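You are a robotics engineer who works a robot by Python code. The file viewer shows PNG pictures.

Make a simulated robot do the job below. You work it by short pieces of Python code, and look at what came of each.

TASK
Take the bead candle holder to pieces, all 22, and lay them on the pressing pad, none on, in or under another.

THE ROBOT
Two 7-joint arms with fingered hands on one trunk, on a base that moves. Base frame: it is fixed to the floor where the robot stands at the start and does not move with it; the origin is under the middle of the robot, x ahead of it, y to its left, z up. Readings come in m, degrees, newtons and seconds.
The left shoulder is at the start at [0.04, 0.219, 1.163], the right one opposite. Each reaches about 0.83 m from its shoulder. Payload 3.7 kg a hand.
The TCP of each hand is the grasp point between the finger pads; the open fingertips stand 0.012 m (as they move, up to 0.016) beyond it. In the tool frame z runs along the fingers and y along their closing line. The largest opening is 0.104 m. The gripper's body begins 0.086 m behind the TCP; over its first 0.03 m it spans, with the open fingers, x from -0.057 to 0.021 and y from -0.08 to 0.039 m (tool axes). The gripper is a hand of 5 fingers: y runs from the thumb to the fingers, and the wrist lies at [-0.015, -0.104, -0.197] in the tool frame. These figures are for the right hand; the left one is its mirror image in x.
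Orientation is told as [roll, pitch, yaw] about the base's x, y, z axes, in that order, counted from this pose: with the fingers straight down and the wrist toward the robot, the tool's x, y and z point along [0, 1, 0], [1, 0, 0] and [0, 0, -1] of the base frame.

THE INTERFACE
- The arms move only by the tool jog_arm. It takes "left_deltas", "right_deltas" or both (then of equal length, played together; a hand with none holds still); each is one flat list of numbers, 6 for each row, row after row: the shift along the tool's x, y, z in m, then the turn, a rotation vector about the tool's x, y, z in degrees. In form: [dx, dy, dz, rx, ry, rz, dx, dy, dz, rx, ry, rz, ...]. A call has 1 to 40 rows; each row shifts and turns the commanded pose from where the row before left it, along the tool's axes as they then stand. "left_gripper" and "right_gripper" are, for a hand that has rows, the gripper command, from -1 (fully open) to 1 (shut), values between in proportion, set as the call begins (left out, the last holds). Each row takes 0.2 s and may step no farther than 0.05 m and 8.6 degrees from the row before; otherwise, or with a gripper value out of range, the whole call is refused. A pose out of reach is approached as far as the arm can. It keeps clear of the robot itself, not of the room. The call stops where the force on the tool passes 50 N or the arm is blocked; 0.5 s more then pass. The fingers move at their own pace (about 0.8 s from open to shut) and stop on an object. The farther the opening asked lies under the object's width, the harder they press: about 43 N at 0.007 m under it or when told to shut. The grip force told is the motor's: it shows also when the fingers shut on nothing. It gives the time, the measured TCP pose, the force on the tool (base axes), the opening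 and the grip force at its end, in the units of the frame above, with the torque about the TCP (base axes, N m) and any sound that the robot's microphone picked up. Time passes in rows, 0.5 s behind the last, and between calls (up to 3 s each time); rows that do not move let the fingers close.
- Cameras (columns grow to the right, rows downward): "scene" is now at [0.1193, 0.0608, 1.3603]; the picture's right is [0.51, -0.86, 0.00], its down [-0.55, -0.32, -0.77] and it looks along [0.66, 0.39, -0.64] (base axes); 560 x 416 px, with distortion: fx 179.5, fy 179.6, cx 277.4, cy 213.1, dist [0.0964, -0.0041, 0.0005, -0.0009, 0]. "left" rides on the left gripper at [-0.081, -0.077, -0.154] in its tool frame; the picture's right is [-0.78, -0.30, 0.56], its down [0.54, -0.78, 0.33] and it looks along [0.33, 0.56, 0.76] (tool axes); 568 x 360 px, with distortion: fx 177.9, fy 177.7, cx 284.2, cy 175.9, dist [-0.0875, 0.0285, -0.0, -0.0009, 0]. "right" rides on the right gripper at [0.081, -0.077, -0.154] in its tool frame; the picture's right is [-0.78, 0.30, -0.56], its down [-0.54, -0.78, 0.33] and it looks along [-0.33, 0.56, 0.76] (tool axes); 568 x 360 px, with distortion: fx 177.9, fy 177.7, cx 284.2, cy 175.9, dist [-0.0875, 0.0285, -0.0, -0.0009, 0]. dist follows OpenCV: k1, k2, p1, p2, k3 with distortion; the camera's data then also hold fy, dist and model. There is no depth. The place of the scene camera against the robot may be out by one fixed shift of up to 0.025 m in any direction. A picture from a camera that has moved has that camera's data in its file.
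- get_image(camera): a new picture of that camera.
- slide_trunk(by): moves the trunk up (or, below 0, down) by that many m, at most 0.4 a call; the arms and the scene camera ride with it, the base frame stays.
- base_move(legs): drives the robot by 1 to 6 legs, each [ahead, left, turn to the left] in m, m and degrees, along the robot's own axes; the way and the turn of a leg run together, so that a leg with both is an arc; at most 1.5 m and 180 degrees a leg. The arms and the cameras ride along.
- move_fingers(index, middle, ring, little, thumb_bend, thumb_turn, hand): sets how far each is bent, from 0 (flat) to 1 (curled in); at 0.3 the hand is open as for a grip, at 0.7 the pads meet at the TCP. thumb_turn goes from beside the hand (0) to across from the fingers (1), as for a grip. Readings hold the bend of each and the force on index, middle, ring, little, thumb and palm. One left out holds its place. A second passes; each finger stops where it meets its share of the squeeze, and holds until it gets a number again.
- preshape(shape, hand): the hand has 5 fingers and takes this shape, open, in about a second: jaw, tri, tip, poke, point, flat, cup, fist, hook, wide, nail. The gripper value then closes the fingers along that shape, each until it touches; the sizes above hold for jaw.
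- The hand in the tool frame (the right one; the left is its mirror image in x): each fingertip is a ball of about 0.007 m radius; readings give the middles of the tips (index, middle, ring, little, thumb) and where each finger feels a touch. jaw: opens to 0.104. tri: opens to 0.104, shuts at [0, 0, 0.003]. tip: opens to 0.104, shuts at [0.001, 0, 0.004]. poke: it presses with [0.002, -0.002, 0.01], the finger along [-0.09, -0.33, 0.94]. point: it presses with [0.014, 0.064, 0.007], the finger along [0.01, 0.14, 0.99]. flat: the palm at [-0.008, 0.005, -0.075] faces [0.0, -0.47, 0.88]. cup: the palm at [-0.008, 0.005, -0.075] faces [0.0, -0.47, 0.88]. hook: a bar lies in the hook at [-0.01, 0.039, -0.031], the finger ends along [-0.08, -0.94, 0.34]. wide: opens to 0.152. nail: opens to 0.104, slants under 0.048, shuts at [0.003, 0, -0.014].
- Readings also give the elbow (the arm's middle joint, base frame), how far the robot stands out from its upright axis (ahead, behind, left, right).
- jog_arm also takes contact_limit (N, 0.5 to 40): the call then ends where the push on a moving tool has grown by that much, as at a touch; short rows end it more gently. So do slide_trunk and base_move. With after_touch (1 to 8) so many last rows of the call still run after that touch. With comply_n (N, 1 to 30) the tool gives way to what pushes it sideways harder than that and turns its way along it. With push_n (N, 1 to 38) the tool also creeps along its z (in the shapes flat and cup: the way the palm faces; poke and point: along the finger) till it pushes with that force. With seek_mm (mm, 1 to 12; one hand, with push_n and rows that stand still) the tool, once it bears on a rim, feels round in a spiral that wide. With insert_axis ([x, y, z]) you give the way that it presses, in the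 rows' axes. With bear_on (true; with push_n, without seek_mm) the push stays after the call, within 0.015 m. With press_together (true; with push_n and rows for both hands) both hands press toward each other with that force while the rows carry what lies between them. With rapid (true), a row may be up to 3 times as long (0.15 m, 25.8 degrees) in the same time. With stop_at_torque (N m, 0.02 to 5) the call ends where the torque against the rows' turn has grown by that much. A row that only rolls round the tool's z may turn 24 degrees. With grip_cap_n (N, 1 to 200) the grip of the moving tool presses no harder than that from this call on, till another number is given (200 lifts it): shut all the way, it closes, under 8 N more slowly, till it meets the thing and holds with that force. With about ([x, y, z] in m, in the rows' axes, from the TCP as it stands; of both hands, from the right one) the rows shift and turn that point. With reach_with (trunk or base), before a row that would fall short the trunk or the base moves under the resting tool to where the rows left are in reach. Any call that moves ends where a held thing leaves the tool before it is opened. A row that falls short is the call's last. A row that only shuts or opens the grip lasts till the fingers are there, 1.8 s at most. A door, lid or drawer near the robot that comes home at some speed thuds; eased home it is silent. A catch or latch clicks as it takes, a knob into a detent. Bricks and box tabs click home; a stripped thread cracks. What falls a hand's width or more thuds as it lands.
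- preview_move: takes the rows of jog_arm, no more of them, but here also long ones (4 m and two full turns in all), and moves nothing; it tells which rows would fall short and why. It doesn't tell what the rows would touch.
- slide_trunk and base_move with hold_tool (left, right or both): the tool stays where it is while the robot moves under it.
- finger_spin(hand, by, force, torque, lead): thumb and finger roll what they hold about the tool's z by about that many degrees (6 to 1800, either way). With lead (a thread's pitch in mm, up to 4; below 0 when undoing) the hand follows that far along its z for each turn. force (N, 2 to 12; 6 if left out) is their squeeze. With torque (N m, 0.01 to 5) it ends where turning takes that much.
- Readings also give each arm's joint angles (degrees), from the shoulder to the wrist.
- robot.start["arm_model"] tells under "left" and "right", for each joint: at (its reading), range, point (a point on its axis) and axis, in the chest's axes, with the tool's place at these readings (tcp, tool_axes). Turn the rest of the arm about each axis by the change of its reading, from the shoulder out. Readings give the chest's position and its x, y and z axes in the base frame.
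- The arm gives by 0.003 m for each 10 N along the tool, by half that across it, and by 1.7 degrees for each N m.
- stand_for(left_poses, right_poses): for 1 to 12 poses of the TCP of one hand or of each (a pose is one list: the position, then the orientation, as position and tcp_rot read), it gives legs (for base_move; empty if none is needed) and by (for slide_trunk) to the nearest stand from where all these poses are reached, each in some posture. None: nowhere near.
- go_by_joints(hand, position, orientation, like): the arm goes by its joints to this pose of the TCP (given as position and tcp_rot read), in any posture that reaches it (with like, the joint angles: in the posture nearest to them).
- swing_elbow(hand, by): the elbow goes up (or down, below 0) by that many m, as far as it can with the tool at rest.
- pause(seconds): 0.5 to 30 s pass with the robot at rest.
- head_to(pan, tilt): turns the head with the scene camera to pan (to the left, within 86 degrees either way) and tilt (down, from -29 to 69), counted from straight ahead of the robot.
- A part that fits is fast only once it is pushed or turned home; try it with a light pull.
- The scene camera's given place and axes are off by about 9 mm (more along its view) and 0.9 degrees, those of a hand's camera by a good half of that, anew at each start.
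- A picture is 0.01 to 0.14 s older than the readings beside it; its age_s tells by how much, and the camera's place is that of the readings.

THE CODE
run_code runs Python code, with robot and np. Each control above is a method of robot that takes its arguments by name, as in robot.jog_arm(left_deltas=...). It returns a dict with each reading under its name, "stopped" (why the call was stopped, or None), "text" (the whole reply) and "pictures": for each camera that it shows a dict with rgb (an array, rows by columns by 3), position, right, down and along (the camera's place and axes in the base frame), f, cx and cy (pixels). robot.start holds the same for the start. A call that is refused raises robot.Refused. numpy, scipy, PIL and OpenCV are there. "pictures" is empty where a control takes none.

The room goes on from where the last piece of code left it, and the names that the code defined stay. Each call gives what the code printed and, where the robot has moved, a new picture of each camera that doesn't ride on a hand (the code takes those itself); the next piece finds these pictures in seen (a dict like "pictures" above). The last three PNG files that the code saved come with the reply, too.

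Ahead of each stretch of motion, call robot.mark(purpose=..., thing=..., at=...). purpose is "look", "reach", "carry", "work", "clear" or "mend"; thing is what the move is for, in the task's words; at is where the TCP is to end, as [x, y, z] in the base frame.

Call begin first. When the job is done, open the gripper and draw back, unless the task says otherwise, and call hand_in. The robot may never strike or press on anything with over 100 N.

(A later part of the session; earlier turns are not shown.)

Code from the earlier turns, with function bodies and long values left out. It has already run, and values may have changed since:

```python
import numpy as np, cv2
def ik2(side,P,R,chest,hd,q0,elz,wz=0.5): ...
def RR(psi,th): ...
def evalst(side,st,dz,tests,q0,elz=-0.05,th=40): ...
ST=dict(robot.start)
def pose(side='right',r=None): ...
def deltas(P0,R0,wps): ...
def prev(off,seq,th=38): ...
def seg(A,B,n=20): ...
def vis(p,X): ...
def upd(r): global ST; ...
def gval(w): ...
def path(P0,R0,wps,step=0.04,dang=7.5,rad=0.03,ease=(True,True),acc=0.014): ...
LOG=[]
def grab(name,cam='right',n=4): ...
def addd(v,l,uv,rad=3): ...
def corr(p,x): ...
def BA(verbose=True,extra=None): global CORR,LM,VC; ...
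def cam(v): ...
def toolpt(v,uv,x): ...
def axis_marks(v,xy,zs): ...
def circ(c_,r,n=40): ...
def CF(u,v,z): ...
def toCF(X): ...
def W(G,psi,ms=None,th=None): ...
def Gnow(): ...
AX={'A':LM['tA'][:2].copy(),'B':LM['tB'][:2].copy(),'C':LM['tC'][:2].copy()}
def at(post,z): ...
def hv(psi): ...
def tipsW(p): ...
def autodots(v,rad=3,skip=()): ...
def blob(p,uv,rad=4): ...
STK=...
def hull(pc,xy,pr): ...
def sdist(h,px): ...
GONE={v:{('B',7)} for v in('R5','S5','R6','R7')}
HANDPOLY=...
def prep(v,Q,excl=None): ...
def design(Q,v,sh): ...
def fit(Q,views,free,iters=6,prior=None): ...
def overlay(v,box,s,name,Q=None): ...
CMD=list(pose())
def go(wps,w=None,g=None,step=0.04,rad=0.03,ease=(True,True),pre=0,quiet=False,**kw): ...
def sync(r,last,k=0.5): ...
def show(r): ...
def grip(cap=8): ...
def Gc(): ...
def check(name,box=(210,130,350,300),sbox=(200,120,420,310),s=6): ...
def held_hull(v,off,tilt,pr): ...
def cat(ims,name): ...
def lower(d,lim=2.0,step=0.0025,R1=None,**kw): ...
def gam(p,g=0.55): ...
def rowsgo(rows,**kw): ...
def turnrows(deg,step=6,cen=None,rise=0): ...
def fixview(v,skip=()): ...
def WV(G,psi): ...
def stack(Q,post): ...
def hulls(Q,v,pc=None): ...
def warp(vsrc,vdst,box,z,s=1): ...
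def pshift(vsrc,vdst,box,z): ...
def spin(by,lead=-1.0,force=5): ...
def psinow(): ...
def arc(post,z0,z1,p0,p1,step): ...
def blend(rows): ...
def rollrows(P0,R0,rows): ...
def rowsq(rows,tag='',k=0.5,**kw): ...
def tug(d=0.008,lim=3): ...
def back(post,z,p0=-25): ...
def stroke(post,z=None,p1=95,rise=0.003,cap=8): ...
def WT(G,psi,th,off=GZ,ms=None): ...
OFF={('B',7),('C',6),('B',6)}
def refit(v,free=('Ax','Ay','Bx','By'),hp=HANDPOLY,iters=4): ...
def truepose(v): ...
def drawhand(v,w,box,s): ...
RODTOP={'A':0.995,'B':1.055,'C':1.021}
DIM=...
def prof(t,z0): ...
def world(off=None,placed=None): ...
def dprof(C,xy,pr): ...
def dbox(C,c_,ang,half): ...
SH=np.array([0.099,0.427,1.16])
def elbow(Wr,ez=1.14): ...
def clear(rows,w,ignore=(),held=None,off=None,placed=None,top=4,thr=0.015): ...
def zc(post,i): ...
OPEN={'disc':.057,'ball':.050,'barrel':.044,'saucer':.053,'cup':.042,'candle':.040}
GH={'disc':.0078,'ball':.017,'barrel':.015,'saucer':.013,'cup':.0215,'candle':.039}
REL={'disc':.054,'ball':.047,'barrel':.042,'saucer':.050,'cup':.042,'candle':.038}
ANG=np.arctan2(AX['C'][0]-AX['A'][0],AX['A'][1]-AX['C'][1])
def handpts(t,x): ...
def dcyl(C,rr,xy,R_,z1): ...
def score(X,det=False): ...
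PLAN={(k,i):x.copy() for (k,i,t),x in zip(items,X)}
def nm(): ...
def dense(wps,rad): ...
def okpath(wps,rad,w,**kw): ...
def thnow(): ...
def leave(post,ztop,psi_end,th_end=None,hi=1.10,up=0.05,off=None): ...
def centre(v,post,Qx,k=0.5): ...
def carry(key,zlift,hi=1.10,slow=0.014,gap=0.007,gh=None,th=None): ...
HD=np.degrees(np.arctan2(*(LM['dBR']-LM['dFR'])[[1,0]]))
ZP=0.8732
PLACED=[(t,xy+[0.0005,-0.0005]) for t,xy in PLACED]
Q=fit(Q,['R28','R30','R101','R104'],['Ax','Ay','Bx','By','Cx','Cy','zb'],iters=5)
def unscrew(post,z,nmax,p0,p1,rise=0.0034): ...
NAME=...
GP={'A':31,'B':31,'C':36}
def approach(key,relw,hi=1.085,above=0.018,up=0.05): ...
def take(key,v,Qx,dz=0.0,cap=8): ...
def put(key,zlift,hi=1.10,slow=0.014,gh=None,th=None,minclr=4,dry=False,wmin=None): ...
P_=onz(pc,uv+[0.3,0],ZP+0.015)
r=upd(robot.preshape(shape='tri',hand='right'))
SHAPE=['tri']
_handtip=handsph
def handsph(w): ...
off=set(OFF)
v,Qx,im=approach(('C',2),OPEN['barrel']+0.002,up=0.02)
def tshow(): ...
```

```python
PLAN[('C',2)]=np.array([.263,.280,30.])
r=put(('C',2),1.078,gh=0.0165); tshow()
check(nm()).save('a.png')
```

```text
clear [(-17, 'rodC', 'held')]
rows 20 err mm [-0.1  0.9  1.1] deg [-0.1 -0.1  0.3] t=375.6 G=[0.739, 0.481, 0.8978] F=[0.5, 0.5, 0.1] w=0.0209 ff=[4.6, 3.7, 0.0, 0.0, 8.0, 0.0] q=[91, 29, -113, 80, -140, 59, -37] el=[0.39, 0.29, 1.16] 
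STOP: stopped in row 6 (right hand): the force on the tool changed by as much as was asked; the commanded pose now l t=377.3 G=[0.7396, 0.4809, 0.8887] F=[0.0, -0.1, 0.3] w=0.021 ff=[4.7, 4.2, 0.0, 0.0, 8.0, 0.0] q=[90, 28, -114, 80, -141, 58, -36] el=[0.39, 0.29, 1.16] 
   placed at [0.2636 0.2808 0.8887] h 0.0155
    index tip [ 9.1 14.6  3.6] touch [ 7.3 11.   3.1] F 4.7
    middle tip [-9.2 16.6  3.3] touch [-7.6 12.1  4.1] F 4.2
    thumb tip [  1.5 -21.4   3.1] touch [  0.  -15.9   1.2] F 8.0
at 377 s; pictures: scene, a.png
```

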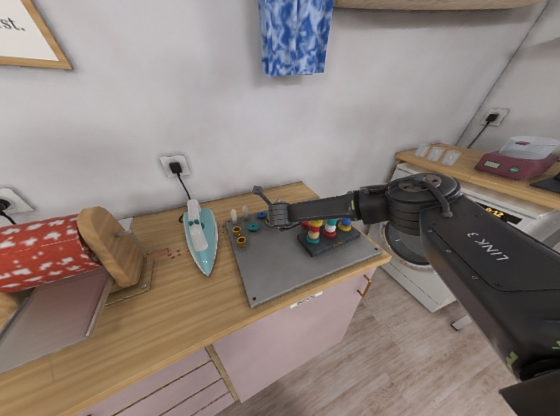

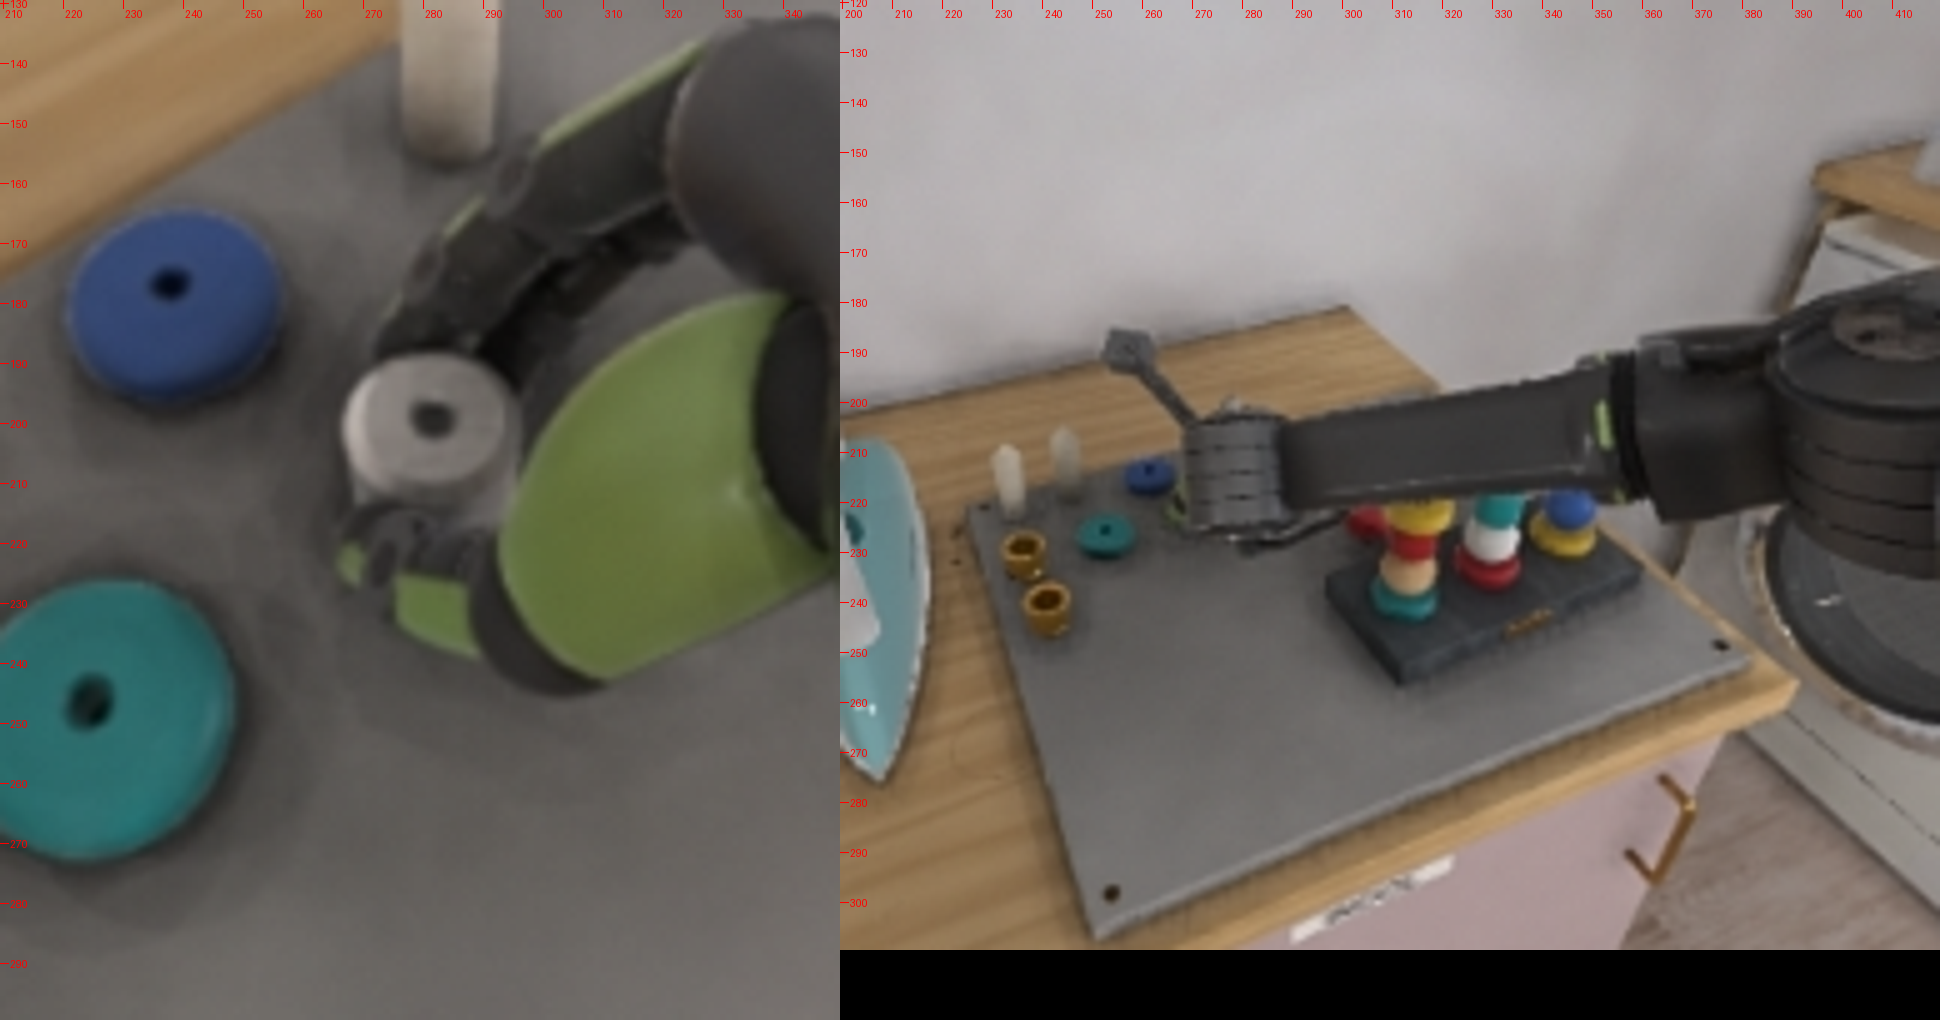

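```python
v,Qx,im=approach(('C',1),REL['barrel']); im.save('a.png')
```

```text
clear []
rows 16 err mm [-1.5 -0.6 -0.4] deg [ 0.4 -0.  -0.5] t=382.4 G=[0.6072, 0.2315, 1.0387] F=[-0.3, 0.0, 0.0] w=0.0412 ff=[0.0, 0.1, 0.0, 0.0, 0.0, 0.0] q=[110, 80, -108, 106, -120, 54, -82] el=[0.17, 0.12, 1.19] 
   rods moved mm {'A': [-0.1, -0.4], 'B': [-0.3, -0.2], 'C': [0.0, 0.1]}
at 382 s; pictures: scene, a.png
```

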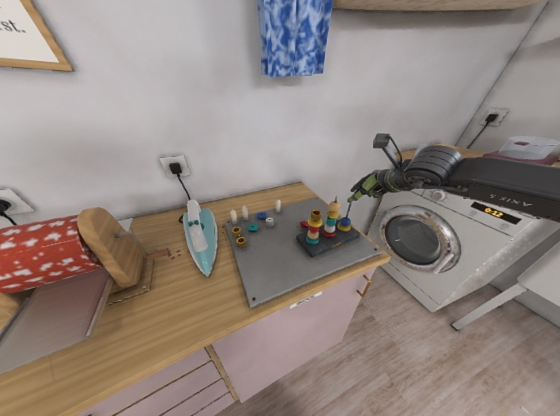

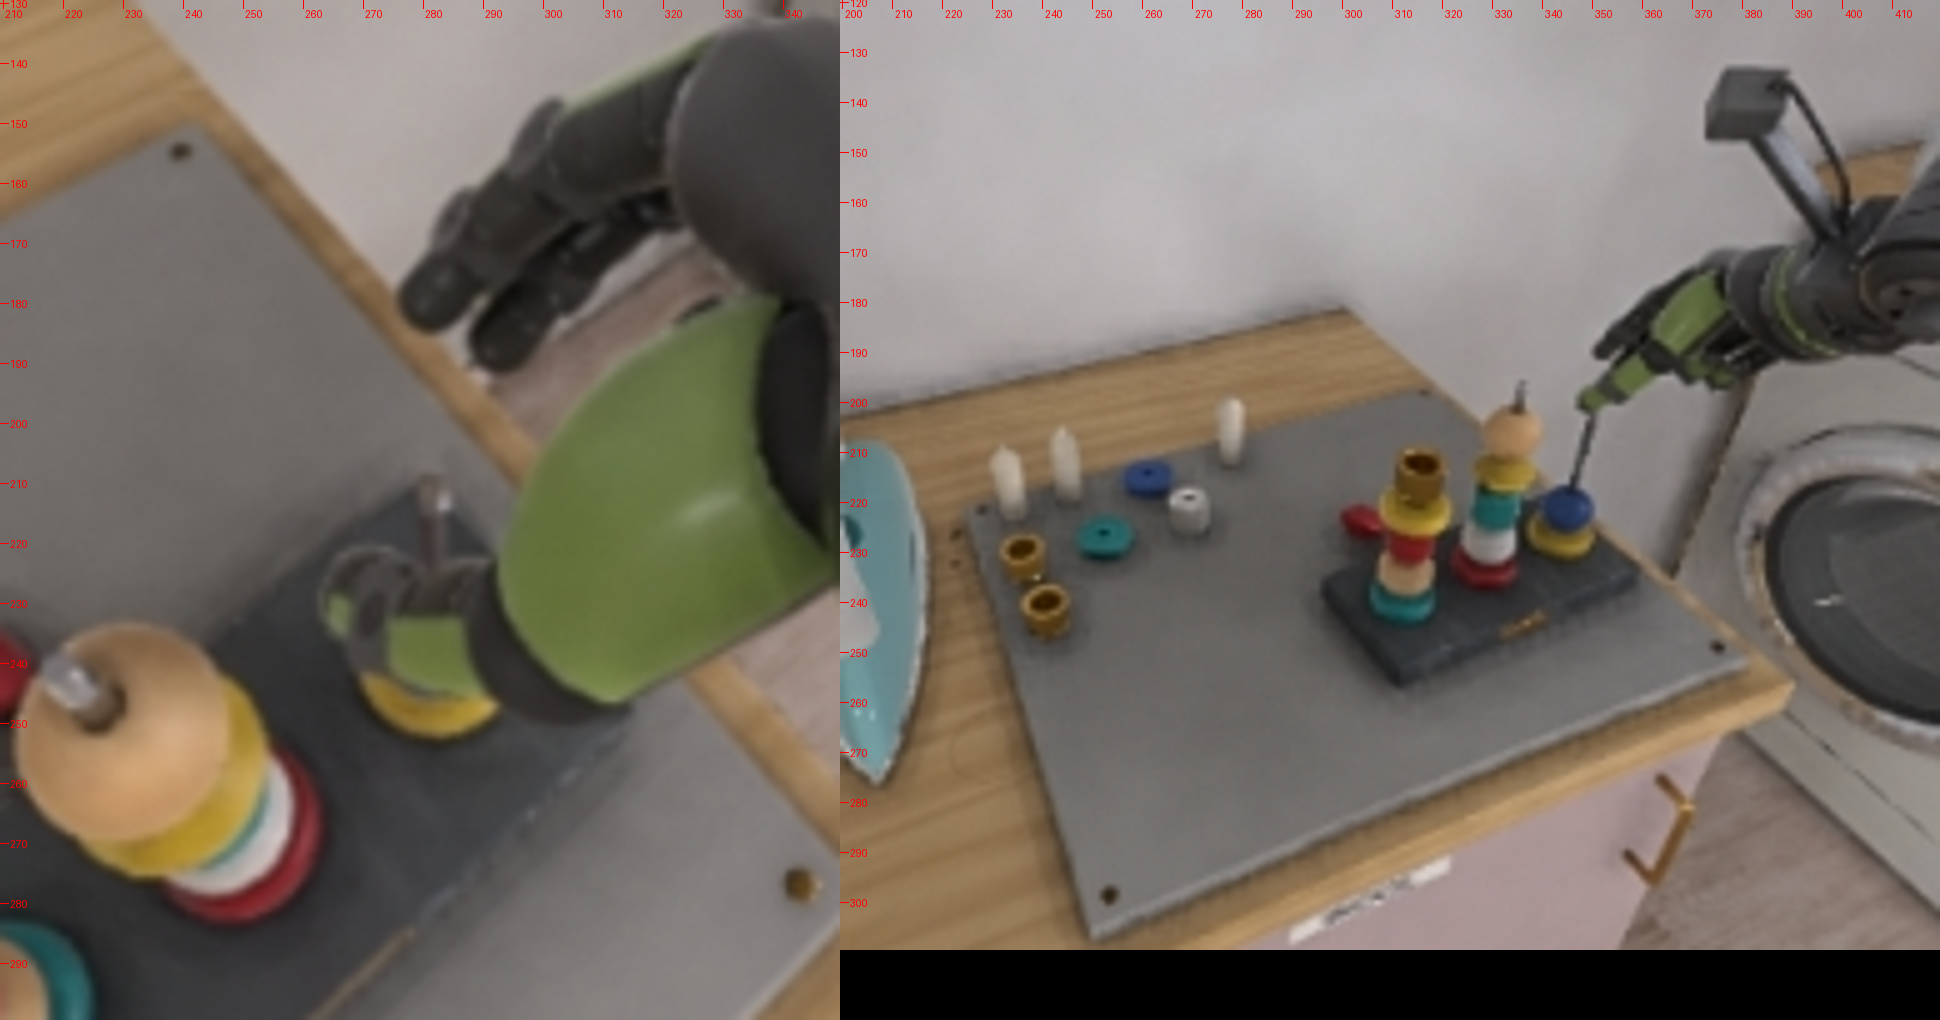

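```python
def take(key,v,Qx,dz=0.0,dh=-0.0015,cap=8,th=None,w=None):
    k,i=key; t=STK[k][i]; xy=centre('R'+v,k,Qx)
    zt=(truepose('R'+v)[0]-CMD[0])[2]
    ps=np.radians(GP[k]+HD); T=np.r_[xy+dh*np.array([np.cos(ps),np.sin(ps)]),zc(k,i)+dz-0.5*zt]
    r=go([W(T,GP[k],th=th)],w=w or OPEN[t],step=0.025); assert not r['stopped']
    e=T-Gnow(); P,R=CMD
    if np.abs(e).max()>0.0012:      # settle the last bit while the fingers close
        last=(P+0.8*e,R)
        r=upd(robot.jog_arm(right_deltas=deltas(P,R,[last,last,last,last,last]),right_gripper=1,grip_cap_n=cap)); LOG.append(r); sync(r,last,0.3); show(r)
    else: r=grip(cap)
    print('   off aim mm',((Gnow()-T)*1000).round(1)); tshow()
    return check(nm())
take(('C',1),v,Qx,dz=-0.001).save('a.png')
```

```text
piece from pinch mm [1.2 1. ] aim-axis [0.2 0.4]
rows 6 err mm [ 0.3  0.7 -0.3] deg [-0.1  0.2  0.1] t=384.1 G=[0.6081, 0.2322, 0.9277] F=[-0.8, -0.4, -0.4] w=0.0486 ff=[0.1, 0.0, 0.0, 0.1, 0.1, 0.0] q=[100, 78, -117, 104, -138, 39, -66] el=[0.18, 0.12, 1.17] 
t=385.4 G=[0.6081, 0.232, 0.9276] F=[-1.0, 0.5, 0.1] w=0.0282 ff=[2.7, 1.5, 0.0, 0.0, 4.1, 0.0] q=[100, 78, -117, 104, -138, 39, -66] el=[0.18, 0.12, 1.17] 
   tips [0.008, 0.0202, 0.0035] [0.0001, -0.0243, 0.0031]
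   off aim mm [ 0.3  0.5 -0.4]
    index tip [ 8.  20.2  3.5] touch [ 7.2 14.4  4.3] F 2.7
    middle tip [-9.5 20.4  4.1] touch [-7.1 15.3  4.3] F 1.5
    thumb tip [  0.1 -24.3   3.1] touch [ -0.8 -18.4   2.2] F 4.1
at 385 s; pictures: scene, a.png
```

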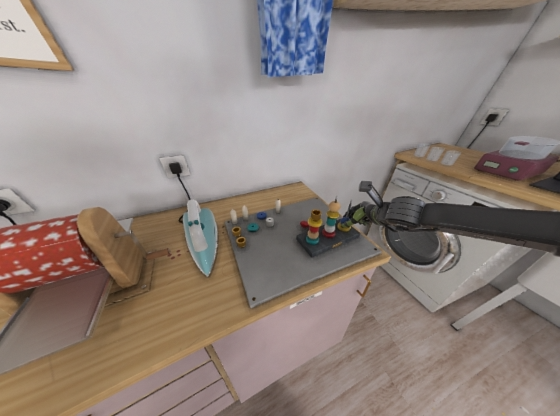

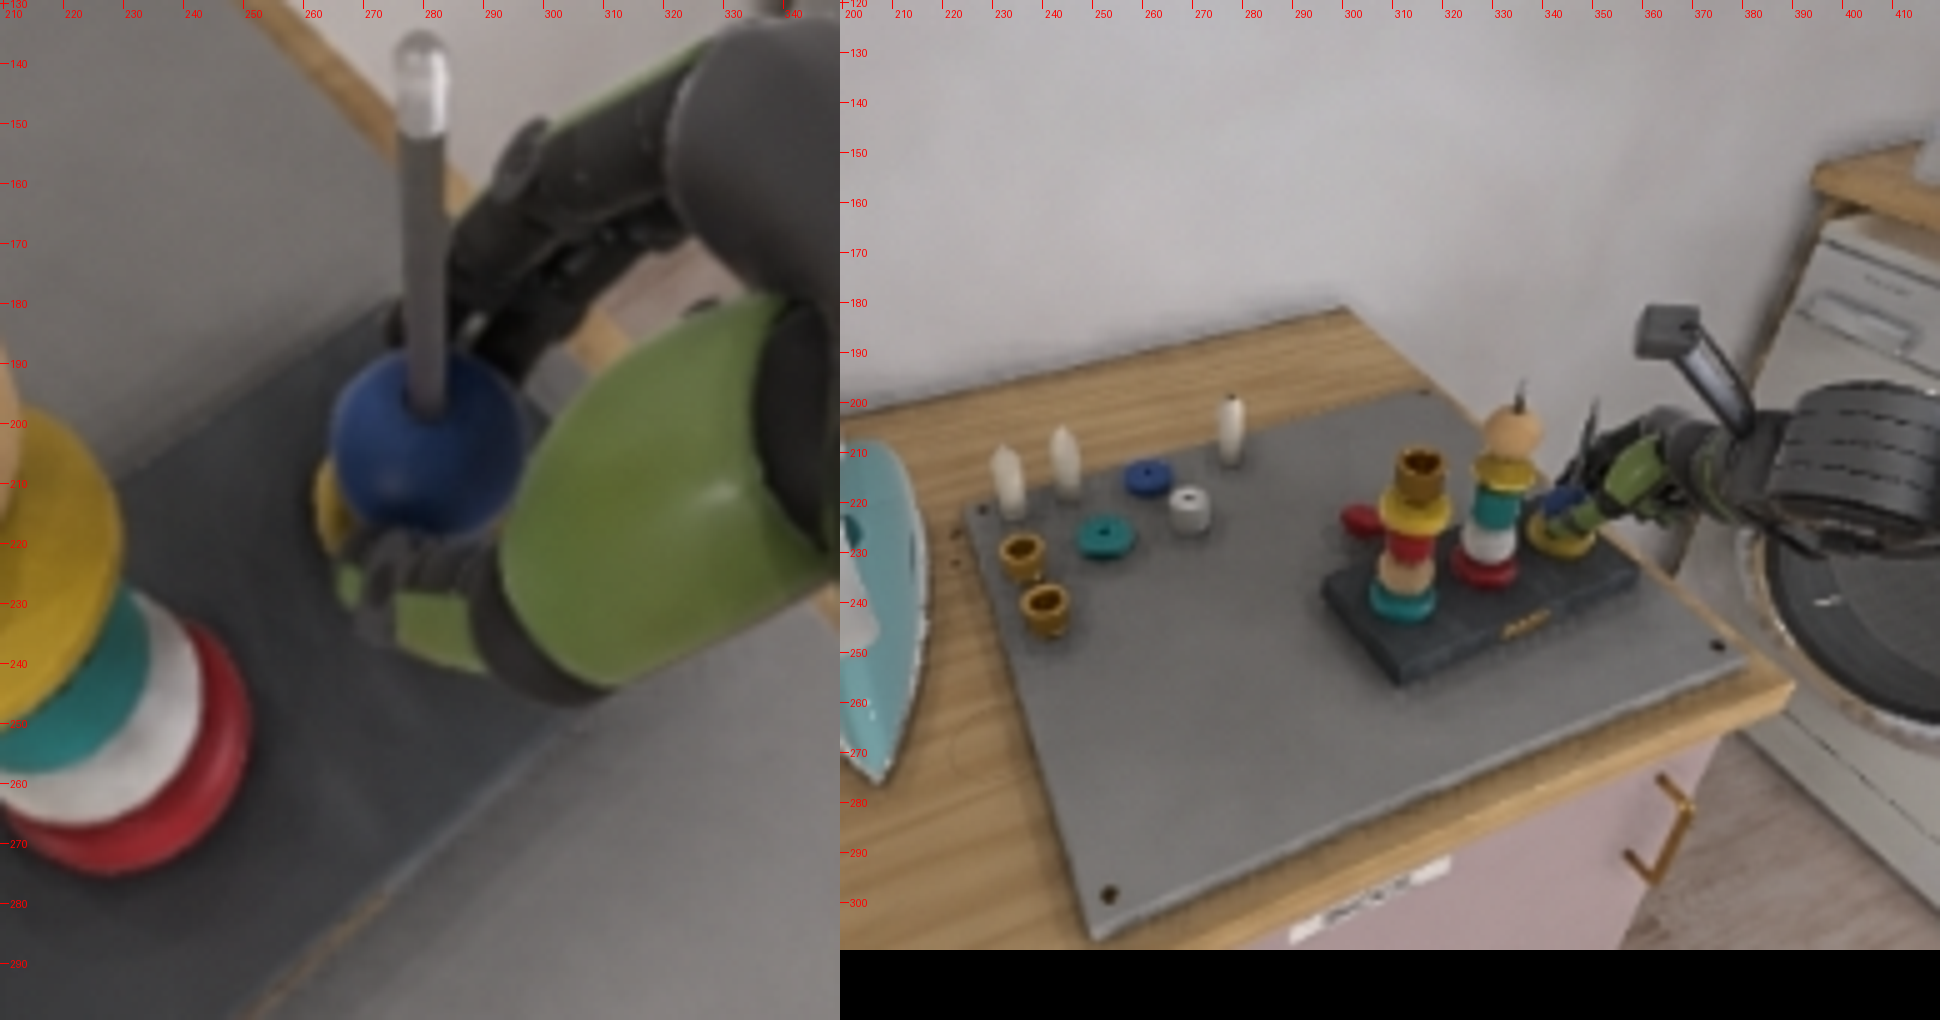

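```python
r=put(('C',1),1.08,gh=0.0155); tshow()
check(nm()).save('a.png')
```

```text
clear [(-21, 'rodC', 'held')]
rows 24 err mm [ 0.2 -0.6 -1.5] deg [-0.1  0.2 -0.2] t=391.5 G=[0.6744, 0.5431, 0.8942] F=[-0.2, 0.9, 0.1] w=0.0278 ff=[3.9, 3.6, 0.1, 0.0, 7.3, 0.0] q=[91, 31, -113, 96, -146, 61, -34] el=[0.38, 0.29, 1.17] 
STOP: stopped in row 5 (right hand): the force on the tool changed by as much as was asked; the commanded pose now l t=393.1 G=[0.6742, 0.5444, 0.887] F=[0.0, 0.1, 0.7] w=0.0287 ff=[4.4, 4.3, 0.1, 0.0, 7.7, 0.0] q=[90, 30, -113, 95, -147, 61, -34] el=[0.38, 0.28, 1.16] 
   placed at [0.2048 0.3504 0.887 ] h 0.0138
    index tip [ 9.1 18.8  4.2] touch [ 7.5 15.2  3.3] F 4.4
    middle tip [-7.8 19.6  3.4] touch [-6.8 15.6  2.2] F 4.3
    thumb tip [  0.4 -22.9   3. ] touch [  0.3 -16.7   2.1] F 7.7
at 393 s; pictures: scene, a.png
```

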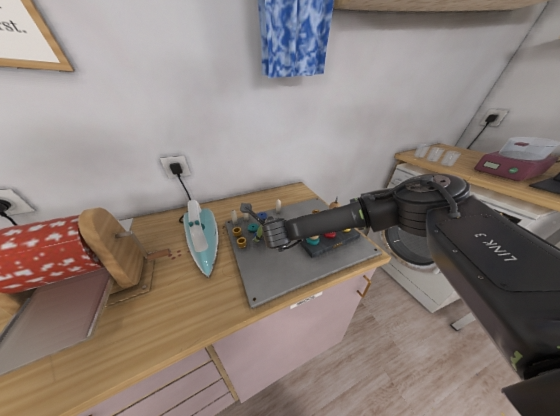

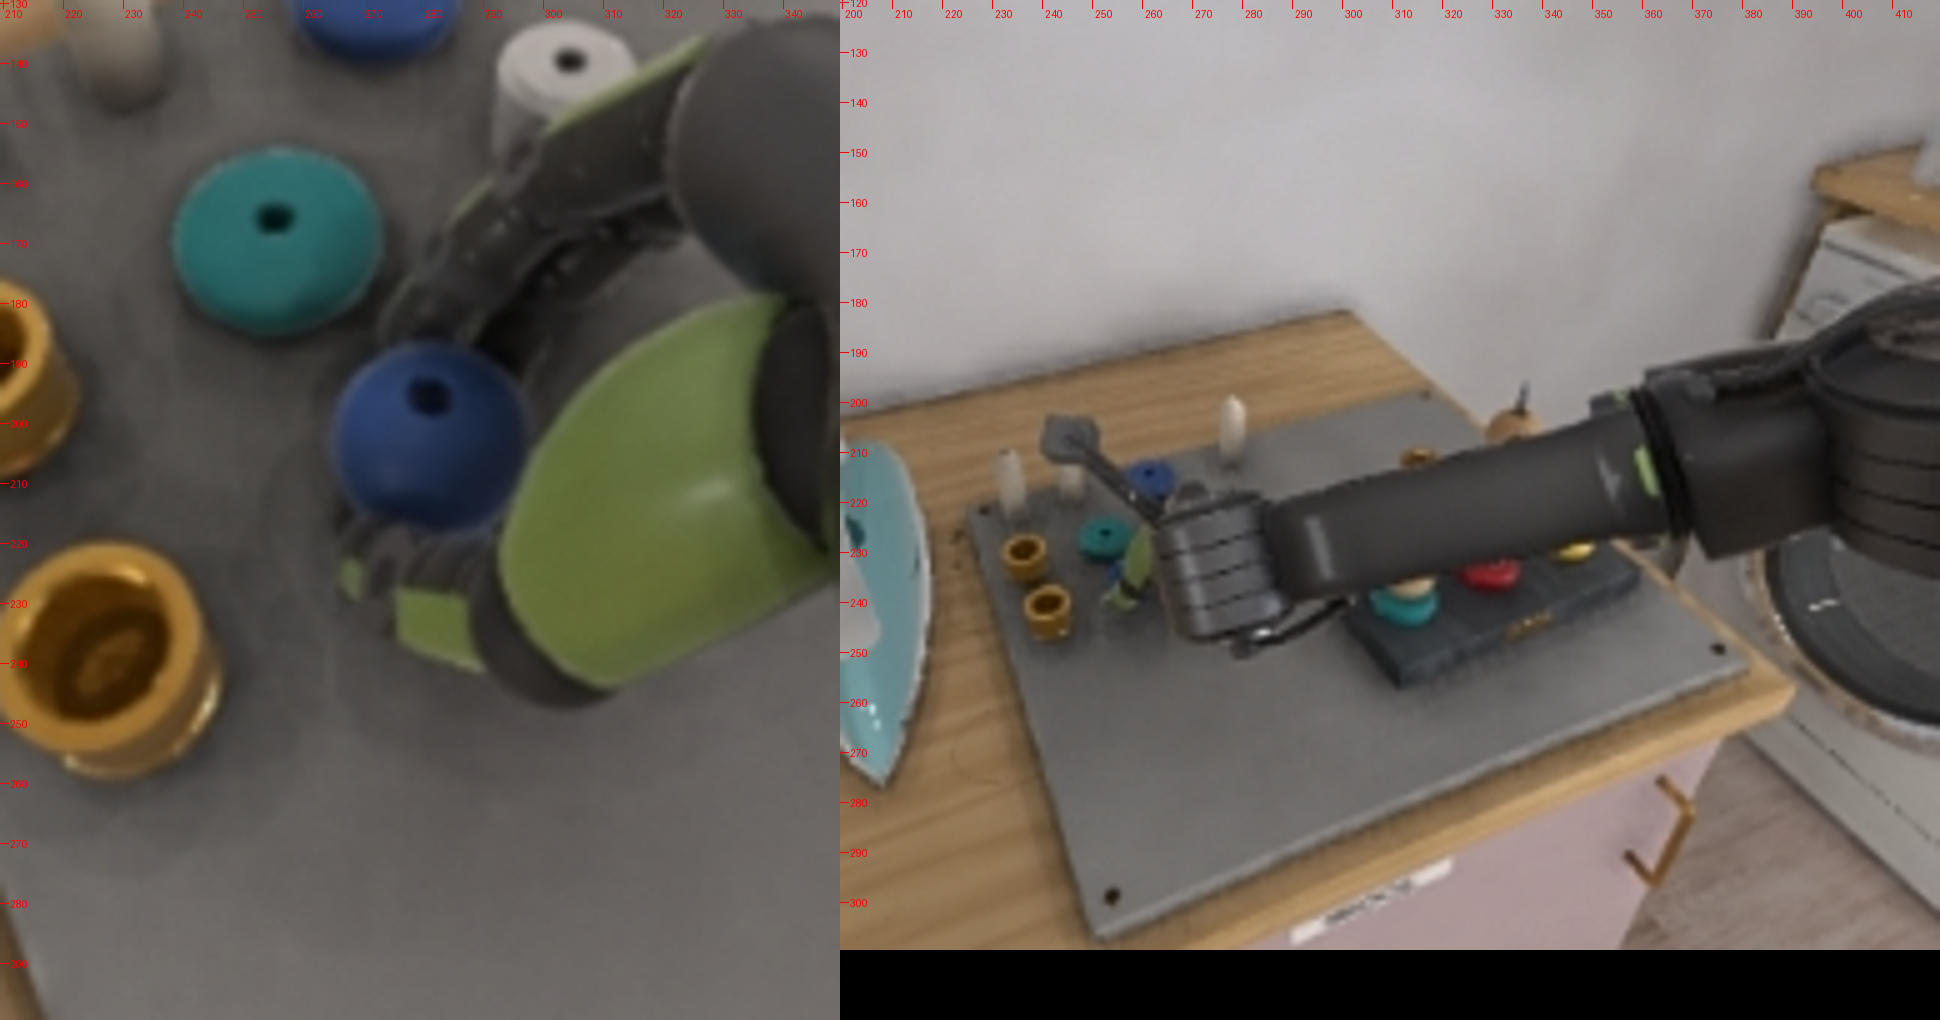

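```python
print([ (t,toCF(np.r_[xy,0])[:2].round(3)) for t,xy in PLACED])
import time; t0=time.time(); print(clear([W(CF(.198,.276,ZP+.015),5)],0.047,ignore=('pad',),thr=0.03,top=6)); print(time.time()-t0)
```

```text
[('candle', array([0.333, 0.41 ])), ('candle', array([0.336, 0.359])), ('cup', array([0.257, 0.414])), ('disc', array([0.326, 0.293])), ('candle', array([0.329, 0.218])), ('cup', array([0.194, 0.411])), ('disc', array([0.268, 0.35 ])), ('saucer', array([0.192, 0.161])), ('barrel', array([0.264, 0.281])), ('ball', array([0.205, 0.35 ]))]
[(14, 'base', 'little'), (18, 'p9ball', 'thumb')]
0.005380392074584961
at 393 s; pictures: none, as the robot has not moved
```

```python
ORDER=[(('B',4),'tri',35),(('B',3),'tri',12),(('B',2),'tri',35),(('B',1),'tri',35),(('A',4),'tri',0),(('A',3),'tri',0),(('A',2),'tri',35),(('A',1),'tri',35),(('C',0),'tip',35),(('B',0),'tip',35),(('A',0),'tip',35)]
HS={}
for key,sh,th in ORDER:
    SHAPE[0]=sh; t=STK[key[0]][key[1]]; HS[key]=handsph(REL[t])[1:]
SHAPE[0]='tri'
def score2(X,det=False):
    pl=list(PLACED); tot=0; D=[]
    for j,((key,sh,th),x) in enumerate(zip(ORDER,X)):
        t=STK[key[0]][key[1]]; T=CF(x[0],x[1],ZP+GH[t]-0.001); P,R=W(T,x[2],th=th)
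        C=HS[key][0]@R.T+P; rr=HS[key][1]; Wr=P+R@np.array([-.015,-.104,-.197])
        E=elbow(Wr); C=np.r_[C,np.linspace(Wr,E,8)]; rr=np.r_[rr,np.full(8,.047)]
        ds=[dcyl(C,rr,xy,DIM[tt][0],ZP+DIM[tt][1])-(0.008 if tt=='candle' else 0.004 if tt in('ball','saucer') else 0.001) for tt,xy in pl if np.hypot(*(xy-T[:2]))<0.13]
        ds+=[(dbox(C,np.r_[AX['B'],0.887],ANG,np.array([.047,.107,.014]))-rr).min(),dcyl(C,rr,AX['B'],.018 if j<2 else .005,1.055)-0.008,(dcyl(C,rr,AX['A'],.0225,1.02) if j<5 else dcyl(C,rr,AX['A'],.02 if j<8 else .005,0.995))-0.008,dcyl(C,rr,AX['C'],.005,1.021)-0.008,(dbox(C,CF(0.28,0.535,0.885),np.radians(HD),np.array([.17,.062,.035]))-rr).min()-0.005]
        gs=[np.hypot(*(xy-T[:2]))-DIM[tt][0]-DIM[t][0]-0.006 for tt,xy in pl]+[dbox(T[None],np.r_[AX['B'],0.887],ANG,np.array([.047,.107,.1]))[0]-DIM[t][0]-0.003]
        e=min(x[0]+.015,.365-x[0],.445-x[1],x[1]+.015)-DIM[t][0]-(0.03 if t=='ball' else 0.01 if t=='saucer' else 0.001)
        reach=(0.585-np.linalg.norm(Wr-SH)); lo,hi_=(5,42) if th==35 else (30,80) if th else (45,90)
        tot+=np.sum(np.exp(-np.array(ds+gs+[e,reach+0.015])/0.004))+2e-5*(x[2]-(30 if th==35 else 55 if th else 60))**2+(0 if lo<=x[2]<=hi_ else 10)
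        D.append((key,t,np.round(x,3).tolist(),round(min(ds)*1000),round(min(gs)*1000)+6,round(e*1000))); pl.append((t,T[:2]))
    return D if det else tot
X=np.array([[.198,.276,6],[.136,.405,55],[.075,.41,28],[.14,.345,40],[.016,.41,60],[.125,.285,60],[.016,.353,30],[.075,.335,40],[.05,.27,20],[.02,.17,12],[.02,.08,12]],float)
rng=np.random.default_rng(0); s0=score2(X); t0=time.time(); n=0
while time.time()-t0<45:
    Y=X.copy(); j=rng.integers(len(X)); sc=rng.choice([1,0.4,3]); Y[j]+=rng.normal(size=3)*[.003,.003,5]*sc
    s_=score2(Y); n+=1
    if s_<s0: X,s0=Y,s_
print(n,s0)
for d in score2(X,True): print(d)
```

```text
10890 0.9654627093927862
(('B', 4), 'ball', [0.201, 0.275, 5.003], 13, 30, 116)
(('B', 3), 'saucer', [0.137, 0.403, 30.173], 18, 22, 12)
(('B', 2), 'barrel', [0.078, 0.412, 8.811], 20, 25, 18)
(('B', 1), 'ball', [0.14, 0.339, 41.974], 12, 26, 58)
(('A', 4), 'cup', [0.018, 0.403, 45.042], 17, 30, 17)
(('A', 3), 'disc', [0.12, 0.284, 45.125], 13, 18, 112)
(('A', 2), 'barrel', [0.012, 0.342, 39.363], 21, 31, 11)
(('A', 1), 'ball', [0.073, 0.342, 35.299], 11, 28, 40)
(('C', 0), 'disc', [0.046, 0.282, 41.934], 12, 26, 38)
(('B', 0), 'disc', [0.021, 0.107, 14.983], 22, 18, 12)
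(('A', 0), 'disc', [0.022, 0.022, 24.116], 23, 21, 14)
at 393 s; pictures: none, as the robot has not moved
```

```python
for (key,sh,th),x in zip(ORDER,X): PLAN[key]=x.copy()
GPOSE={}
def approach(key,relw,hi=1.085,above=0.018,up=0.05,ps=None,th=35,pre=1,minc=6):
    k,i=key; ps=GP[k] if ps is None else ps; GPOSE[key]=(ps,th)
    wps,rad=leave(k,RODTOP[k]+above,ps,th_end=th,hi=hi,up=up)
    c_=okpath(wps,rad,relw,ignore=('pad',f'p{len(PLACED)-1}{PLACED[-1][0]}'))
    assert c_==[] or c_[0][0]>=minc
    robot.mark(purpose='reach',thing=NAME[key],at=list(W(at(k,zc(k,i)),ps,th=th)[0]))
    r=go(wps,w=relw,pre=pre,rad=rad); assert not r['stopped']
    v=nm(); im=check(v); GONE['R'+v]=set(OFF); fixview('R'+v); prep('R'+v,Q,HANDPOLY)
    fr=[a_+b_ for a_ in 'ABC' for b_ in 'xy']
    import io,contextlib
    with contextlib.redirect_stdout(io.StringIO()): Qx=fit(Q,['R'+v],fr,iters=4)
    print('   rods moved mm',{a_:((np.array([Qx[a_+'x'],Qx[a_+'y']])-AX[a_])*1000).round(1).tolist() for a_ in 'ABC'})
    return v,Qx,im
def take(key,v,Qx,dz=0.0,dh=-0.0015,cap=8,w=None):
    k,i=key; t=STK[k][i]; xy=centre('R'+v,k,Qx); p_,th=GPOSE[key]
    zt=(truepose('R'+v)[0]-CMD[0])[2]
    ps=np.radians(p_+HD); T=np.r_[xy+dh*np.array([np.cos(ps),np.sin(ps)]),zc(k,i)+dz-0.5*zt]
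    r=go([W(T,p_,th=th)],w=w or OPEN[t],step=0.025); assert not r['stopped']
    e=T-Gnow(); P,R=CMD
    if np.abs(e).max()>0.0012:      # settle the last bit while the fingers close
        last=(P+0.8*e,R)
        r=upd(robot.jog_arm(right_deltas=deltas(P,R,[last]*5),right_gripper=1,grip_cap_n=cap)); LOG.append(r); sync(r,last,0.3); show(r)
    else: r=grip(cap)
    print('   off aim mm',((Gnow()-T)*1000).round(1),'zt',round(zt*1000,1)); tshow()
    return check(nm())
v,Qx,im=approach(('B',4),REL['ball'],pre=2,ps=34); im.save('a.png')
```

```text
clear []
rows 15 err mm [-1.4 -0.5  0.7] deg [ 0.2 -0.2  0.3] t=397.9 G=[0.5967, 0.3006, 1.0737] F=[1.3, 0.1, -0.1] w=0.0476 ff=[0.0, 0.0, 0.0, 0.0, 0.0, 0.0] q=[116, 75, -108, 115, -123, 64, -70] el=[0.2, 0.12, 1.2] 
   rods moved mm {'A': [-0.7, -0.6], 'B': [-1.1, -0.2], 'C': [0.0, 0.0]}
at 398 s; pictures: scene, a.png
```

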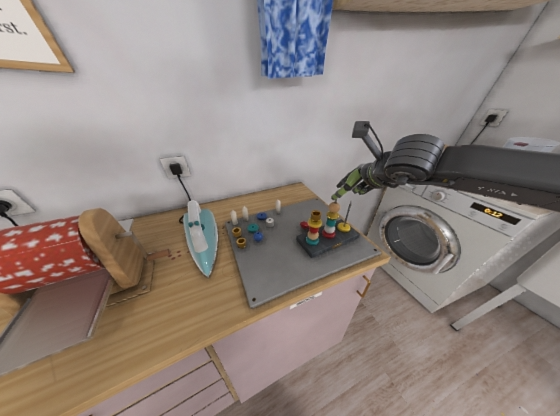

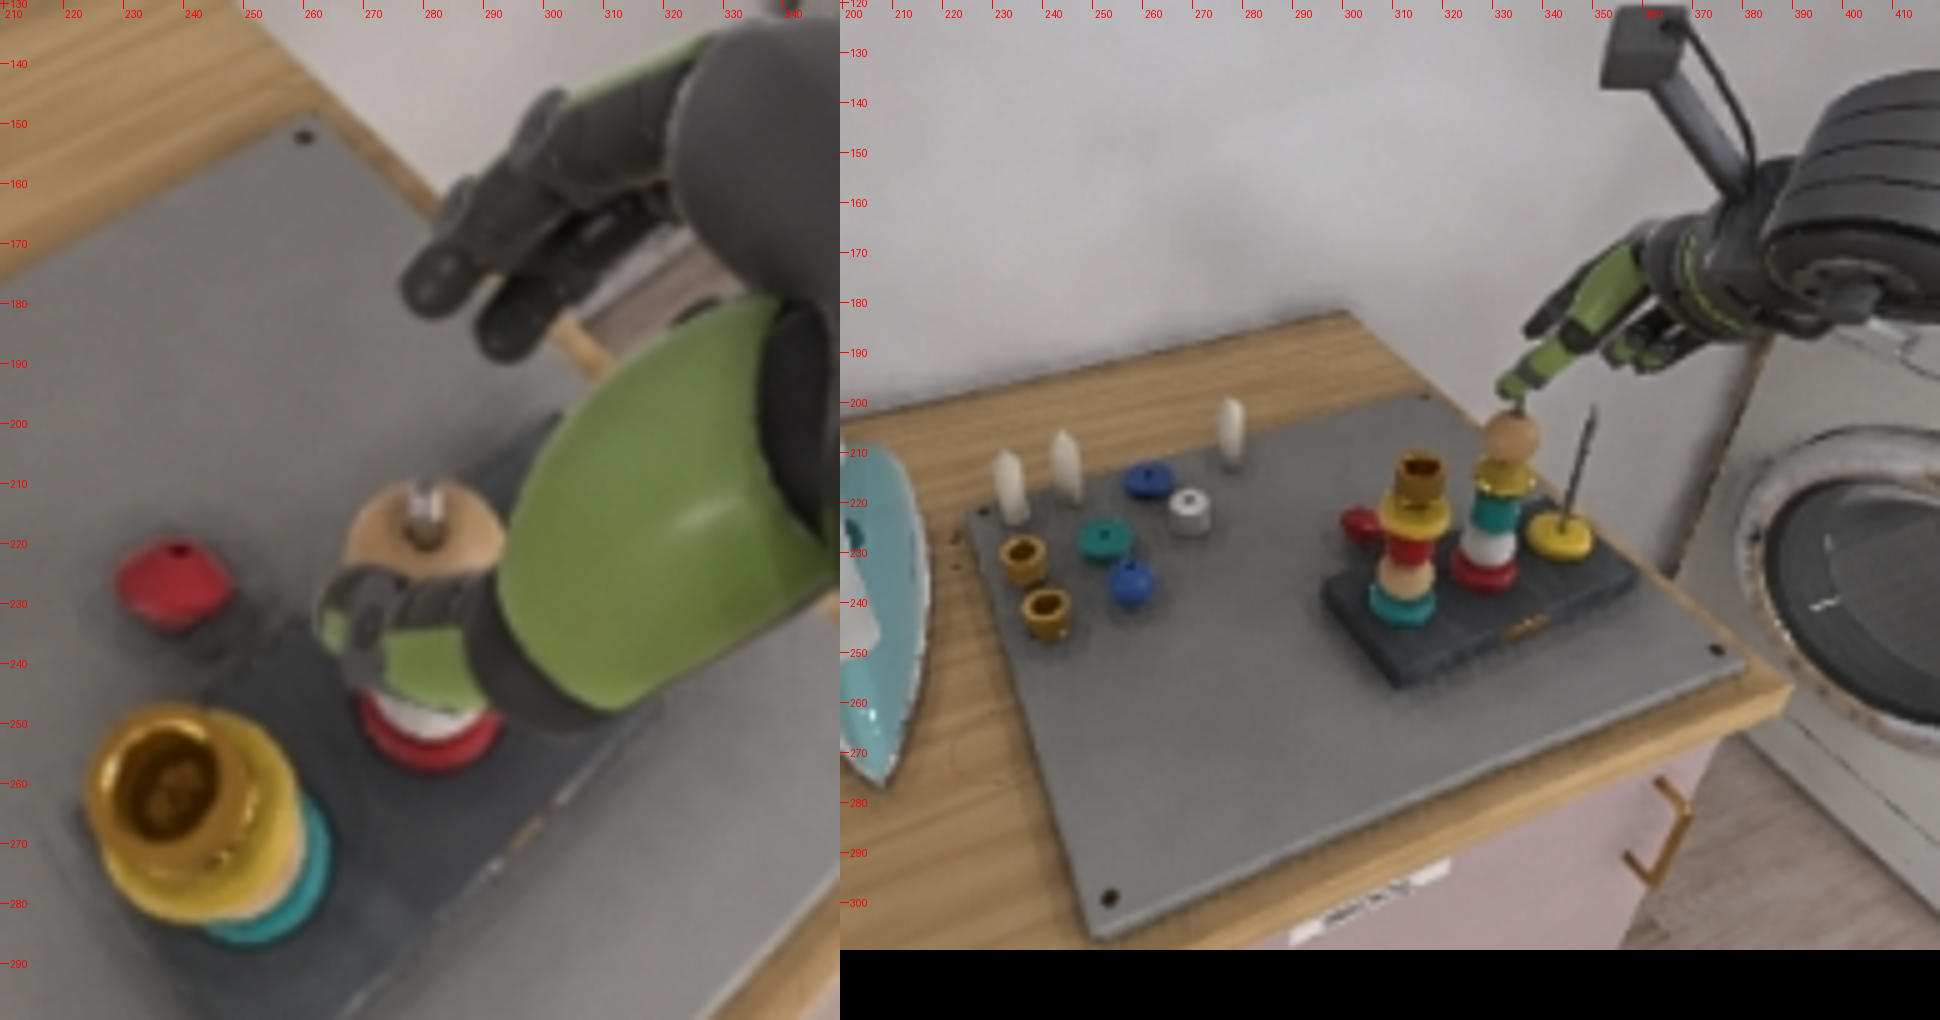

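```python
take(('B',4),v,Qx,dz=-0.001,w=0.047).save('a.png')
wps,rad,T=put(('B',4),1.112,hi=1.115,gh=0.0155,dry=True); OFF.discard(('B',4))
```

```text
piece from pinch mm [0.1 0.5] aim-axis [-0.3  0.1]
rows 4 err mm [ 0.7 -0.9 -1.8] deg [ 0.2 -0.4  0.1] t=399.1 G=[0.5973, 0.2993, 1.0151] F=[0.0, 0.1, -0.8] w=0.0476 ff=[0.0, 0.0, 0.0, 0.0, 0.0, 0.1] q=[109, 76, -110, 116, -131, 60, -64] el=[0.19, 0.13, 1.19] 
t=400.5 G=[0.5963, 0.2978, 1.0167] F=[0.3, 0.0, 0.1] w=0.0281 ff=[2.4, 1.6, 0.0, 0.0, 4.1, 0.1] q=[109, 76, -110, 116, -130, 60, -64] el=[0.19, 0.12, 1.19] 
   off aim mm [-0.3 -2.4 -0.1] zt 0.6
    index tip [ 9.  19.2  4.1] touch [ 5.5 13.9  3.9] F 2.4
    middle tip [-8.5 19.1  4.5] touch [-7.8 14.   4.2] F 1.6
    thumb tip [ -0.7 -25.5   2.9] touch [ -1.  -20.5   3. ] F 4.1
   clear [(-20, 'rodB', 'held'), (15, 'base', 'little')]
17
at 400 s; pictures: scene, a.png
```

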